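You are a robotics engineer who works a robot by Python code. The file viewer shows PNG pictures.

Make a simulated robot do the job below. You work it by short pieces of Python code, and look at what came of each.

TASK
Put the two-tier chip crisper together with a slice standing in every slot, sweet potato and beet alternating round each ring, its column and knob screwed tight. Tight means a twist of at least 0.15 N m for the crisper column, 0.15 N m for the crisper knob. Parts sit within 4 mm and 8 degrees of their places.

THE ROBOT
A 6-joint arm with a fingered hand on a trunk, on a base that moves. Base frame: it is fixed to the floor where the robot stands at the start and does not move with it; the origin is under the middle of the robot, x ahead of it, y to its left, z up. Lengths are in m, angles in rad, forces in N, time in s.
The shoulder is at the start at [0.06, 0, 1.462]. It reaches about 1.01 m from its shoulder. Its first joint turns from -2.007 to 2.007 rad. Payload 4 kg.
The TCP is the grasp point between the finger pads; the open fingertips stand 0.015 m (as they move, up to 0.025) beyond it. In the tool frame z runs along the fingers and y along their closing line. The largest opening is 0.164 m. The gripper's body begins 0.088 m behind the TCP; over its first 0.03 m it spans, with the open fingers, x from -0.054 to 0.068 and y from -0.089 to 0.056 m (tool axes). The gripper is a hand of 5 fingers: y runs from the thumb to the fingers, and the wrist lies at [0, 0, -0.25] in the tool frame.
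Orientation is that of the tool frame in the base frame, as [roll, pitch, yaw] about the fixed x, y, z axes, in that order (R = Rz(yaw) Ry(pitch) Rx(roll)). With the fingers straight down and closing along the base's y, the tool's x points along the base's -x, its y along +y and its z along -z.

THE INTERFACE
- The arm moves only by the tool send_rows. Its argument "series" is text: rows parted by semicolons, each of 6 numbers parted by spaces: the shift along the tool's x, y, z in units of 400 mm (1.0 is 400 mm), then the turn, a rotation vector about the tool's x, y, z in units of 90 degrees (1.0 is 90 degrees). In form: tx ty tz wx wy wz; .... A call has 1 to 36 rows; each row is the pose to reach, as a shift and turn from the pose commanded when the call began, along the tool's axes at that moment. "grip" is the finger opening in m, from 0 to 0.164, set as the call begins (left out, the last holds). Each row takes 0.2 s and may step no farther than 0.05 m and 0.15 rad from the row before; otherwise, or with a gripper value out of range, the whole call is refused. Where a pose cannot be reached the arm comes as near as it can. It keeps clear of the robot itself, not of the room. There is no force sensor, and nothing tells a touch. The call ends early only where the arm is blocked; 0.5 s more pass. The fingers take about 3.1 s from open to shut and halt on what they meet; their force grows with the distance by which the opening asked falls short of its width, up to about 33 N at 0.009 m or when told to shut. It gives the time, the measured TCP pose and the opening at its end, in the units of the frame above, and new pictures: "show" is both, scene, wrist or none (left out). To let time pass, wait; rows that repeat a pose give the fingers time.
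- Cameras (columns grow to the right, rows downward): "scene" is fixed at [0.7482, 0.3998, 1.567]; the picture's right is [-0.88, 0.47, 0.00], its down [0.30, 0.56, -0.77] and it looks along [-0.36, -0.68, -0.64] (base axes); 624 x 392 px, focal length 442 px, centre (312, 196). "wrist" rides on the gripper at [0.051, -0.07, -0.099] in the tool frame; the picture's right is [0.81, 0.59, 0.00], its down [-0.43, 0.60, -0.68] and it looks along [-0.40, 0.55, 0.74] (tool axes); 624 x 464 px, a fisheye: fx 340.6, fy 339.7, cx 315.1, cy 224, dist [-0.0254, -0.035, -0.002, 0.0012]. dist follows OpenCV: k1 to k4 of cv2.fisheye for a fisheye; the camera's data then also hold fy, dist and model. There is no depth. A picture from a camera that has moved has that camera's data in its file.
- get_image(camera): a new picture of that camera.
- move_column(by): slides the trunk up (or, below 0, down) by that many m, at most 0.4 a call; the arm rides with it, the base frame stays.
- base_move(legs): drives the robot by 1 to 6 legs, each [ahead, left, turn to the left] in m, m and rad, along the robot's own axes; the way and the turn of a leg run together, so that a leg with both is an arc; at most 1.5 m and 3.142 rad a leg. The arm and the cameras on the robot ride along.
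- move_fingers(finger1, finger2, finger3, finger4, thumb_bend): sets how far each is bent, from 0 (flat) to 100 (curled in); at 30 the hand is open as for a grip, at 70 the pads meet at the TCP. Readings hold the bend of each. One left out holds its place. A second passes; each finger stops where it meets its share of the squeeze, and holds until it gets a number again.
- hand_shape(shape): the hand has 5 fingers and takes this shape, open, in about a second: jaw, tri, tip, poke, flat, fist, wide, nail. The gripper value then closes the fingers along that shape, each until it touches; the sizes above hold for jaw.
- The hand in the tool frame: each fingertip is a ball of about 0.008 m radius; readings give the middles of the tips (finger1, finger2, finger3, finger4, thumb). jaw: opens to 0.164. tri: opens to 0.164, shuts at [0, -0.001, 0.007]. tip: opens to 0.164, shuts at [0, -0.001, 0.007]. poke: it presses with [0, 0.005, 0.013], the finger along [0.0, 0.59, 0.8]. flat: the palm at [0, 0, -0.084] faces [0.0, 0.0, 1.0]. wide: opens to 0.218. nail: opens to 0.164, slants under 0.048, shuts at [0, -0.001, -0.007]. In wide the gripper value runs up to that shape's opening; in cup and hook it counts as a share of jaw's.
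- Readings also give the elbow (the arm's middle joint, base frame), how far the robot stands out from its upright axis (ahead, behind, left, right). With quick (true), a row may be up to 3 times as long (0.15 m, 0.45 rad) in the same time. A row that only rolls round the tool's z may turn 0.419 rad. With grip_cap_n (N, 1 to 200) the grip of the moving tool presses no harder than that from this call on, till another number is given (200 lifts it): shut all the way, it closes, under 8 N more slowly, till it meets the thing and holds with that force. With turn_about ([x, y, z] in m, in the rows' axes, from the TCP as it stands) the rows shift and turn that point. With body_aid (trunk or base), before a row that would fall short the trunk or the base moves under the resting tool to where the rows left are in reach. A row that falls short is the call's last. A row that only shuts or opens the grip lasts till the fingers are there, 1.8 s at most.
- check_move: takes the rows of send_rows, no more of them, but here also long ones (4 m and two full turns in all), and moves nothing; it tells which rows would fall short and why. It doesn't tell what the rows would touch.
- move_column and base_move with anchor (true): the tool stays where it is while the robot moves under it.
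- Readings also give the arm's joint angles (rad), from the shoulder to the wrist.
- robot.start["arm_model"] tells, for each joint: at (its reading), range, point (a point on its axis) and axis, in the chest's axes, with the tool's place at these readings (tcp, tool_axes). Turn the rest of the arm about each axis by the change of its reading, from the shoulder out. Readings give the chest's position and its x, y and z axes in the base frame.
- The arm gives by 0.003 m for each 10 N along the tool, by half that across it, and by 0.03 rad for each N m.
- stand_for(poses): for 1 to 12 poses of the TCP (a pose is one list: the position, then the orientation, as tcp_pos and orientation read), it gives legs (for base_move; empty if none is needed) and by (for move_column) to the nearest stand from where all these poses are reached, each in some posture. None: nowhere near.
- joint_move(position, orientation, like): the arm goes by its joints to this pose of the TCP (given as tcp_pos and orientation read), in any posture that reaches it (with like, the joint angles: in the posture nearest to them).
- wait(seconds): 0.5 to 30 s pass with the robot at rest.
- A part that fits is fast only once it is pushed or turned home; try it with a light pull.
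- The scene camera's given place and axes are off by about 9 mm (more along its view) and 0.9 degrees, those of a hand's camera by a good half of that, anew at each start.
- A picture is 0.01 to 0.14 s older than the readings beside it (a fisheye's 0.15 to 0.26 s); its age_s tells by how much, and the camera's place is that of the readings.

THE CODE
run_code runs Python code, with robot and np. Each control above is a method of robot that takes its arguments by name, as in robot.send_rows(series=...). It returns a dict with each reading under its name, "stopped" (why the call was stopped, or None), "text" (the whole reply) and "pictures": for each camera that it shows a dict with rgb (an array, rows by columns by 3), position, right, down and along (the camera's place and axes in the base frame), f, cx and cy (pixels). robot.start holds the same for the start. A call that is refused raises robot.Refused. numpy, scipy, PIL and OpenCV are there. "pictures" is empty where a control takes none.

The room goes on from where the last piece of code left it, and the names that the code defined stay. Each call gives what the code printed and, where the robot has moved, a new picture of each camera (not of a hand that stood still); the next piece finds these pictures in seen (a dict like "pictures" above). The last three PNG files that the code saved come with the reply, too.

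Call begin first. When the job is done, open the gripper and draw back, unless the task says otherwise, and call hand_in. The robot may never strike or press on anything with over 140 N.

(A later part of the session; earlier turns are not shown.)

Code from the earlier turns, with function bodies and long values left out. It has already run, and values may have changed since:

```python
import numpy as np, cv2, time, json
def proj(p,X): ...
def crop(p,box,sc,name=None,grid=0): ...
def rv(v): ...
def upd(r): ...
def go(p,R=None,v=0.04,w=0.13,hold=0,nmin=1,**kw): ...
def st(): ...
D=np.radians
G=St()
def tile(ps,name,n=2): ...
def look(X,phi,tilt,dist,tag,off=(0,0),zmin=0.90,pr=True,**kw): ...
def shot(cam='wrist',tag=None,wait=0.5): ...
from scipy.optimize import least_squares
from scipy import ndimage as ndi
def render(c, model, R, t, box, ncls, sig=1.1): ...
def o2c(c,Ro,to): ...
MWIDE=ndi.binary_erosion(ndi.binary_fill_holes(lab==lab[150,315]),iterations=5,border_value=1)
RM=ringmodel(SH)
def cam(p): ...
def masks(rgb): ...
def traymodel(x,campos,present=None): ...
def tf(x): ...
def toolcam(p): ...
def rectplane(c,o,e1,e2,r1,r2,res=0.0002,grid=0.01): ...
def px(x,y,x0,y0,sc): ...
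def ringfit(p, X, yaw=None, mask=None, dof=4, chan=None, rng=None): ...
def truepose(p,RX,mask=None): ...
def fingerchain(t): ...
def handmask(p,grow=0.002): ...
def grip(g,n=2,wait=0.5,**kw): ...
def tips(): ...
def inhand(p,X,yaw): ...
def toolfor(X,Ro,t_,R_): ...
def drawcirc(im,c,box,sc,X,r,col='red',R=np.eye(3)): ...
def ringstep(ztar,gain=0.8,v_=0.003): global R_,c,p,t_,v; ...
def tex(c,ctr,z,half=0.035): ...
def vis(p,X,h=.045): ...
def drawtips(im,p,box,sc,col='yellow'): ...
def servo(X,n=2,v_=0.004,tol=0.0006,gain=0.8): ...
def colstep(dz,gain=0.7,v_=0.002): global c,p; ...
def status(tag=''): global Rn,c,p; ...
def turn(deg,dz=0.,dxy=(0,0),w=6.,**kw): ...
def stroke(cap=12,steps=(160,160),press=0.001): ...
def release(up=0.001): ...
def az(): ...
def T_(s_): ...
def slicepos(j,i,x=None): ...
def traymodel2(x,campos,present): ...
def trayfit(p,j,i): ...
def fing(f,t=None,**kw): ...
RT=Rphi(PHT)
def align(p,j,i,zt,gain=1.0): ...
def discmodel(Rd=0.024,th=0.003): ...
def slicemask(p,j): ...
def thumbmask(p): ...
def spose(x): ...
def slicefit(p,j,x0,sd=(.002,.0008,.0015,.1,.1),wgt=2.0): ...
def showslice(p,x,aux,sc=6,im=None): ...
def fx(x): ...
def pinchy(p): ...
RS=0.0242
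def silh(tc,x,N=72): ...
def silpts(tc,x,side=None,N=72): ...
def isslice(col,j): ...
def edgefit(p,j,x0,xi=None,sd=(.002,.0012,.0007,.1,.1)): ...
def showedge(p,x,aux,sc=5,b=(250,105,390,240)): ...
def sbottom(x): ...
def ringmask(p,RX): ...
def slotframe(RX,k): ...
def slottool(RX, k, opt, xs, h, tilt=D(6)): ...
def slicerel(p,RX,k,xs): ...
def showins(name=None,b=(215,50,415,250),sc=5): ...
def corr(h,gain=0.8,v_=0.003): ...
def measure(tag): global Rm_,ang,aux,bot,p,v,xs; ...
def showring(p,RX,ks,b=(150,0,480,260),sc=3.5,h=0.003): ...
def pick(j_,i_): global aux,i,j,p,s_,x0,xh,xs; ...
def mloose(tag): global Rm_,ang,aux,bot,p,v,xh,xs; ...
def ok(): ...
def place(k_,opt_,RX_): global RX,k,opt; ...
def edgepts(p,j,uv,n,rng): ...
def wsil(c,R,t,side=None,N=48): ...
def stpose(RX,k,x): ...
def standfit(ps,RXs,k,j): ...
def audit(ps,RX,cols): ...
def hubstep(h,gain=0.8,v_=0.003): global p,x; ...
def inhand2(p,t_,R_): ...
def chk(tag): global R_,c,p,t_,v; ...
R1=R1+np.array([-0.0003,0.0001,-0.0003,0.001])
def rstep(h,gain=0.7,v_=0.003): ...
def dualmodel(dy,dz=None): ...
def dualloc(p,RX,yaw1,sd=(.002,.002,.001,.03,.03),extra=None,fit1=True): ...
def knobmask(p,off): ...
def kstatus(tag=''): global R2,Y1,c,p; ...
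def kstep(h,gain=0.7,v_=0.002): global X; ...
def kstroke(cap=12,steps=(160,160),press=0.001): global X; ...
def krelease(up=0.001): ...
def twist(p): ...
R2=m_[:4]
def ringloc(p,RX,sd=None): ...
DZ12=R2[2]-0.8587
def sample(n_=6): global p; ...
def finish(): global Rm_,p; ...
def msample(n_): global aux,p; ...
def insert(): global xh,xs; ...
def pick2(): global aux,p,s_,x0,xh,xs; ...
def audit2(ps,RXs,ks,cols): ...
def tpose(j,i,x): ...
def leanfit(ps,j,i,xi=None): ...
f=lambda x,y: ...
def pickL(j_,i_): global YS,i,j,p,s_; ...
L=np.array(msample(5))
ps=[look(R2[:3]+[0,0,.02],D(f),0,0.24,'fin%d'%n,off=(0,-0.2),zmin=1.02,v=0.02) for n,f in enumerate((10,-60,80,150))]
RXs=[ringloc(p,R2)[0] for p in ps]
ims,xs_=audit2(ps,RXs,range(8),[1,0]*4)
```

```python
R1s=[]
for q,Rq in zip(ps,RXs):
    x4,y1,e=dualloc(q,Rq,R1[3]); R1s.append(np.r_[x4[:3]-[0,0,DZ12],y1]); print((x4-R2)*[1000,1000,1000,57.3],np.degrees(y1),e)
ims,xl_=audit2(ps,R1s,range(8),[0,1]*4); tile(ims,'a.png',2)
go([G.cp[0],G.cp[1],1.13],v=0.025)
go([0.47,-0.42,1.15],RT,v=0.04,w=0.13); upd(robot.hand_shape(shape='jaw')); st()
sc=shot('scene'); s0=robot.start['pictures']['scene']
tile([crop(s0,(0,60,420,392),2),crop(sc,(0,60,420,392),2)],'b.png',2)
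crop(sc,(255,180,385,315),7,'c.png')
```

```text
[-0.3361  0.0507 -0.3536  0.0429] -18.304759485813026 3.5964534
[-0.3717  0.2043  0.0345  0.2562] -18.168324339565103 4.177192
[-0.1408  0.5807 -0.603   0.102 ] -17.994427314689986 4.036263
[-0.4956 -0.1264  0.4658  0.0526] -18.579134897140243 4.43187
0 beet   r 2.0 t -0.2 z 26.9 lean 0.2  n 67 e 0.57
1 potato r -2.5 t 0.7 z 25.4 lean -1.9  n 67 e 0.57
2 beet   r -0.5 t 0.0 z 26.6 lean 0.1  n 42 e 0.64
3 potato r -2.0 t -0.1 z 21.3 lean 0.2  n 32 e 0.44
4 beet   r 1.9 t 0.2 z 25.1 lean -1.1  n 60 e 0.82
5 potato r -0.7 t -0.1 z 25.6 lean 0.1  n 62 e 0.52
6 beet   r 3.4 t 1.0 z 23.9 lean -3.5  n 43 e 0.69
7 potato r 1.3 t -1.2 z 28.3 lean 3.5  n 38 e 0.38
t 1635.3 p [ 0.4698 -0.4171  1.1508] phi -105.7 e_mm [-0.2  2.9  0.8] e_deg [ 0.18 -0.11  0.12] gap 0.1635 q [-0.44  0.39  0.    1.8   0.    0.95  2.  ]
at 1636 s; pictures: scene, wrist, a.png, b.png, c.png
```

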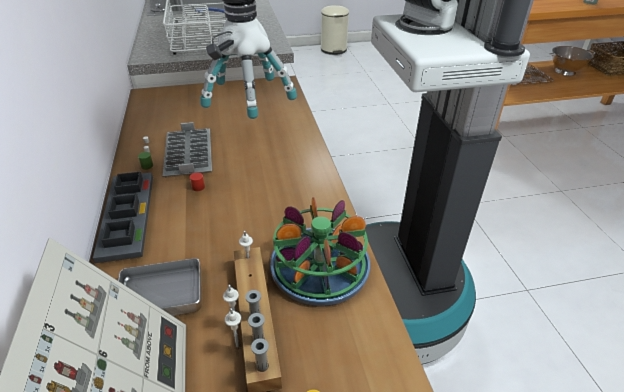

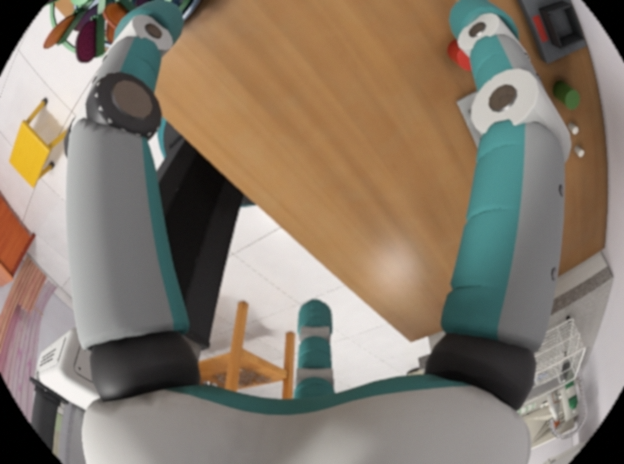

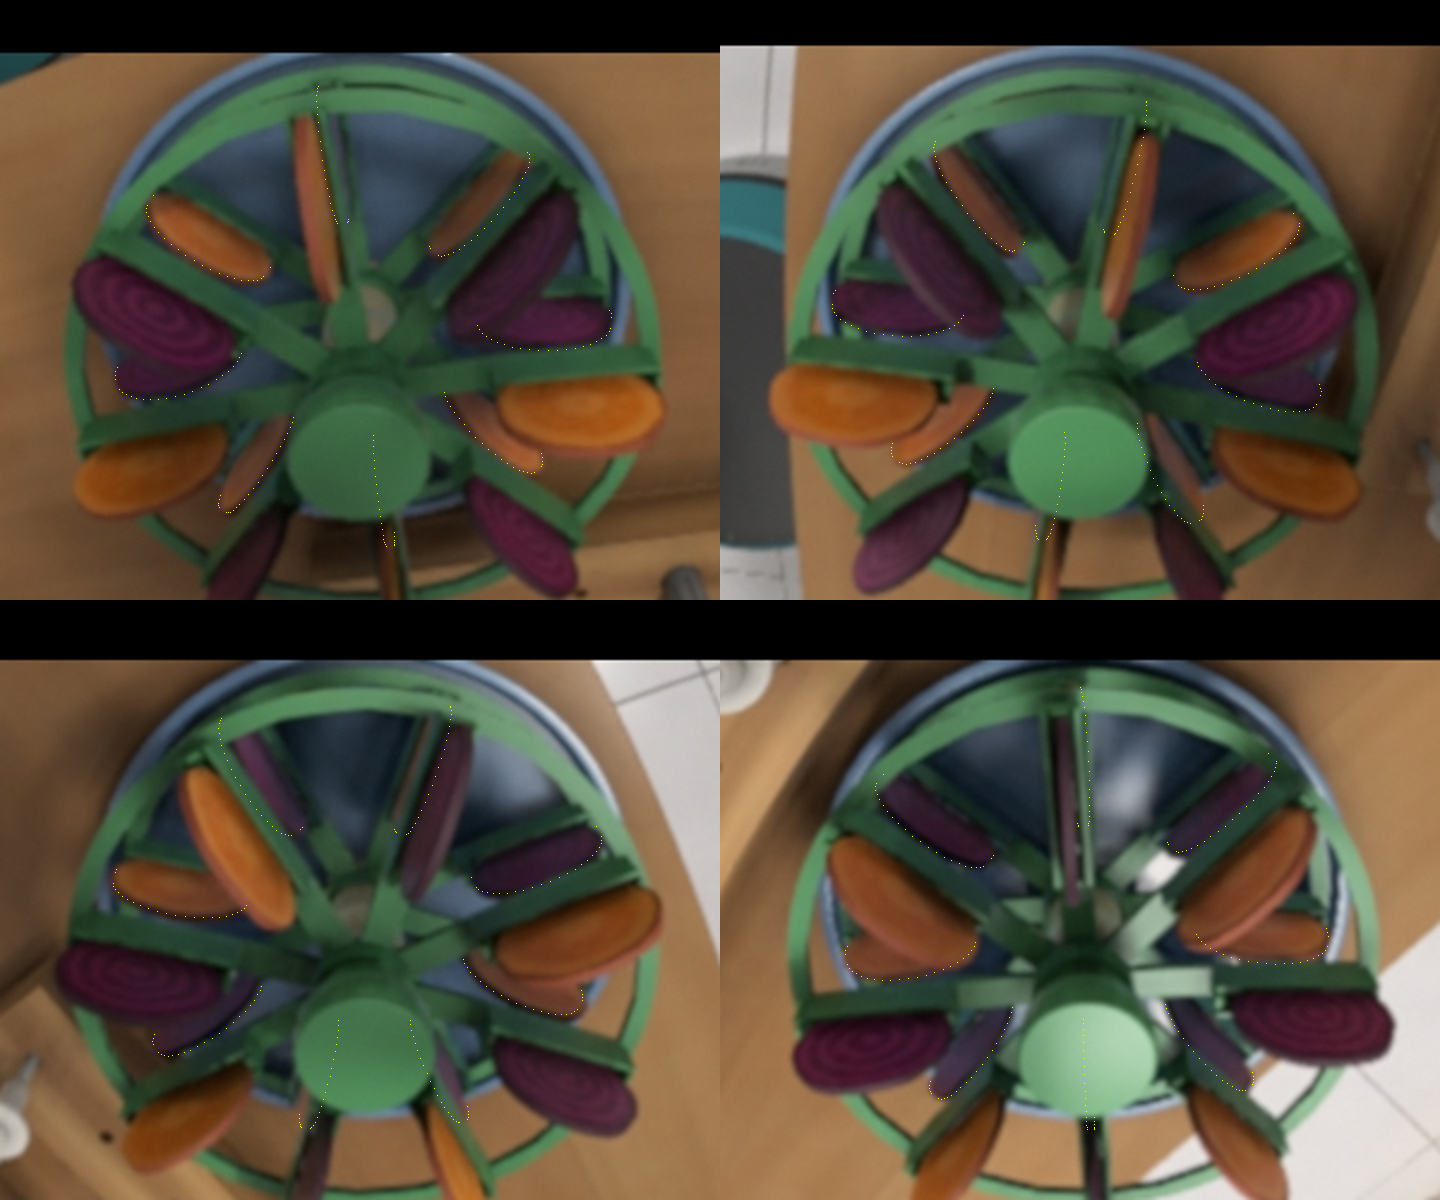

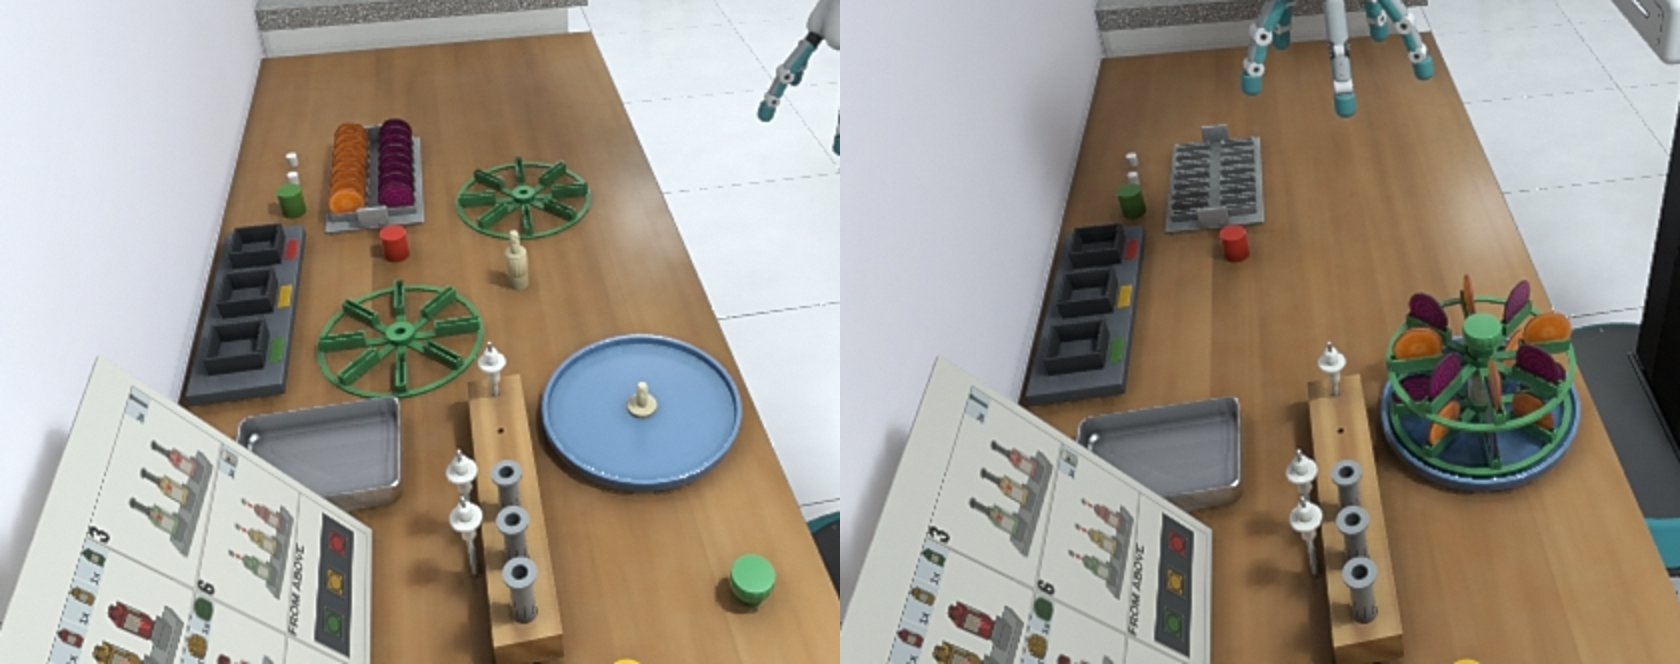

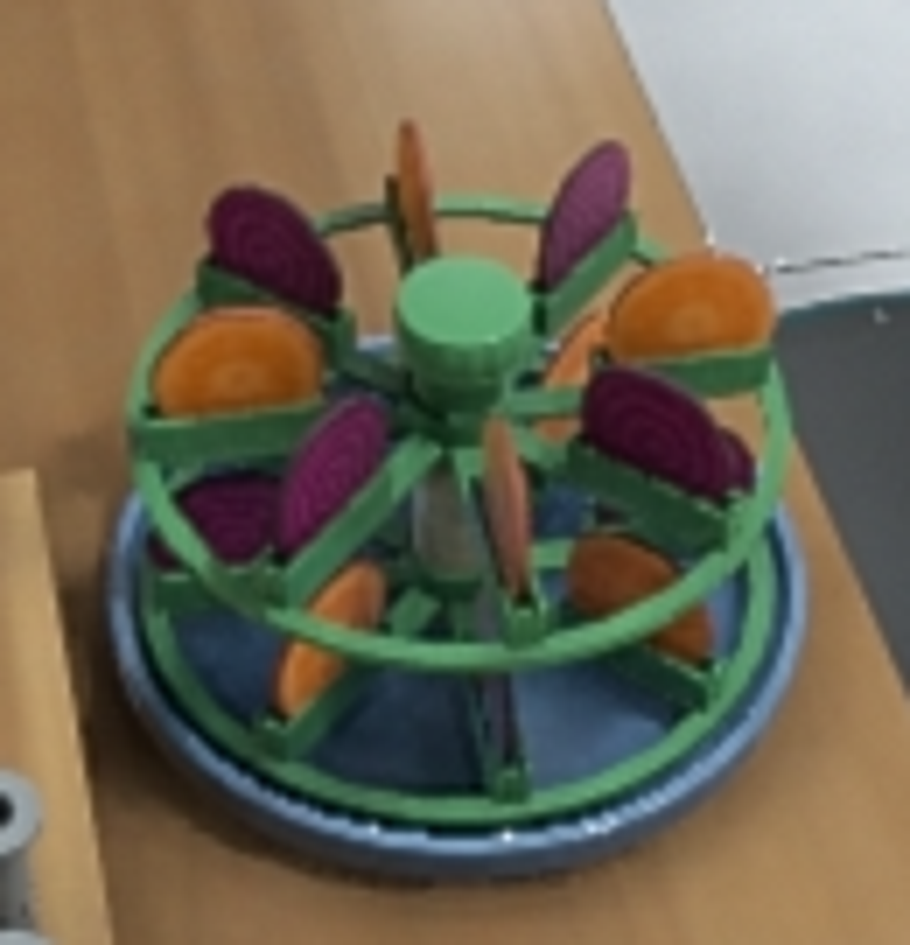

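```python
def occl(p,Rq):
    c=cam(p); M=np.zeros((464,624),np.uint8); an=np.linspace(0,2*np.pi,40)
    for kk in range(8):
        R,t=stpose(Rq,kk,xs_[kk]); P=np.vstack([np.stack([np.cos(an)*RS,0*an+s,np.sin(an)*RS],1) for s in(-.0015,.0015)])@R.T+t
        cv2.fillConvexPoly(M,cv2.convexHull(proj(c,P).round().astype(np.int32)),1)
        o,F,th=slotframe(Rq,kk); P=np.array([[a,b,h] for a in(-.027,.027) for b in(-.006,.006) for h in(0,.0165)])@F.T+o
        cv2.fillConvexPoly(M,cv2.convexHull(proj(c,P).round().astype(np.int32)),1)
    P=np.vstack([np.stack([np.cos(an)*.02,np.sin(an)*.02,0*an+h],1) for h in(0,.044)])+Rq[:3]; cv2.fillConvexPoly(M,cv2.convexHull(proj(c,P).round().astype(np.int32)),1)
    b=(0,0,624,464); R,t=o2c(c,rv([0,0,Rq[3]]),Rq[:3]); M|=(render(c,RM,R,t,b,8).sum(-1)>0.1).astype(np.uint8)
    return ~ndi.binary_dilation(M>0,iterations=2)
OC=[occl(q,Rq) for q,Rq in zip(ps,RXs)]
def standfit2(ps,RXs,k,j,OC):
    x=np.array([0,0,.0272,0.]); x0_=x.copy()
    for rng in(5,3.5,2.5):
        ob=[]
        for p,RX,oc in zip(ps,RXs,OC):
            c=cam(p); uv,n,side,up=wsil(c,*stpose(RX,k,x)); ui=uv.round().astype(int); good=up&(ui[:,1]>3)&(ui[:,1]<460)&(ui[:,0]>3)&(ui[:,0]<620); good[good]=(MWIDE&oc)[ui[good,1],ui[good,0]]
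            E,I=edgepts(p,j,uv,n,rng); m=good[I]; ob.append((c,RX,side,E[m],I[m],n))
        def f(x): return np.hstack([((wsil(c,*stpose(RX,k,x),side)[0][I]-E)*n[I]).sum(1) for c,RX,side,E,I,n in ob]+[(x-x0_)/[.005,.005,.0003,.2],[(x[1]+x[3]*0.020)/0.0003]])
        o=least_squares(f,x,x_scale=[.001,.001,.001,.03],loss='soft_l1',f_scale=.7); x=o.x
    return x,[len(q[4]) for q in ob],np.median(np.abs(o.fun[:-5]))
for kk in range(8):
    x,n,e=standfit2(ps,R1s,kk,[0,1][kk%2],OC); print(kk,'r %.1f t %.1f z %.1f lean %.1f'%(x[0]*1e3,x[1]*1e3,x[2]*1e3,np.degrees(x[3])),n,'e %.2f'%e)
```

```text
0 r 2.1 t -0.2 z 27.2 lean 0.5 [0, 5, 13, 11] e 0.46
1 r -2.5 t 0.5 z 27.0 lean -1.4 [5, 9, 0, 9] e 0.37
2 r -0.5 t 0.3 z 27.2 lean -0.9 [6, 0, 0, 8] e 0.48
3 r -1.5 t -1.0 z 27.2 lean 2.7 [0, 5, 4, 0] e 0.16
4 r 1.8 t -0.3 z 27.2 lean 0.8 [0, 18, 6, 5] e 0.39
5 r -0.7 t -0.3 z 27.2 lean 0.8 [15, 13, 0, 6] e 0.34
6 r 2.7 t 0.3 z 27.2 lean -0.8 [15, 0, 2, 2] e 0.11
7 r 1.7 t -0.9 z 27.2 lean 2.4 [6, 0, 22, 0] e 0.22
at 1636 s; pictures: none, as the robot has not moved
```

Request:
hand_in()

```text
Handed in.
```

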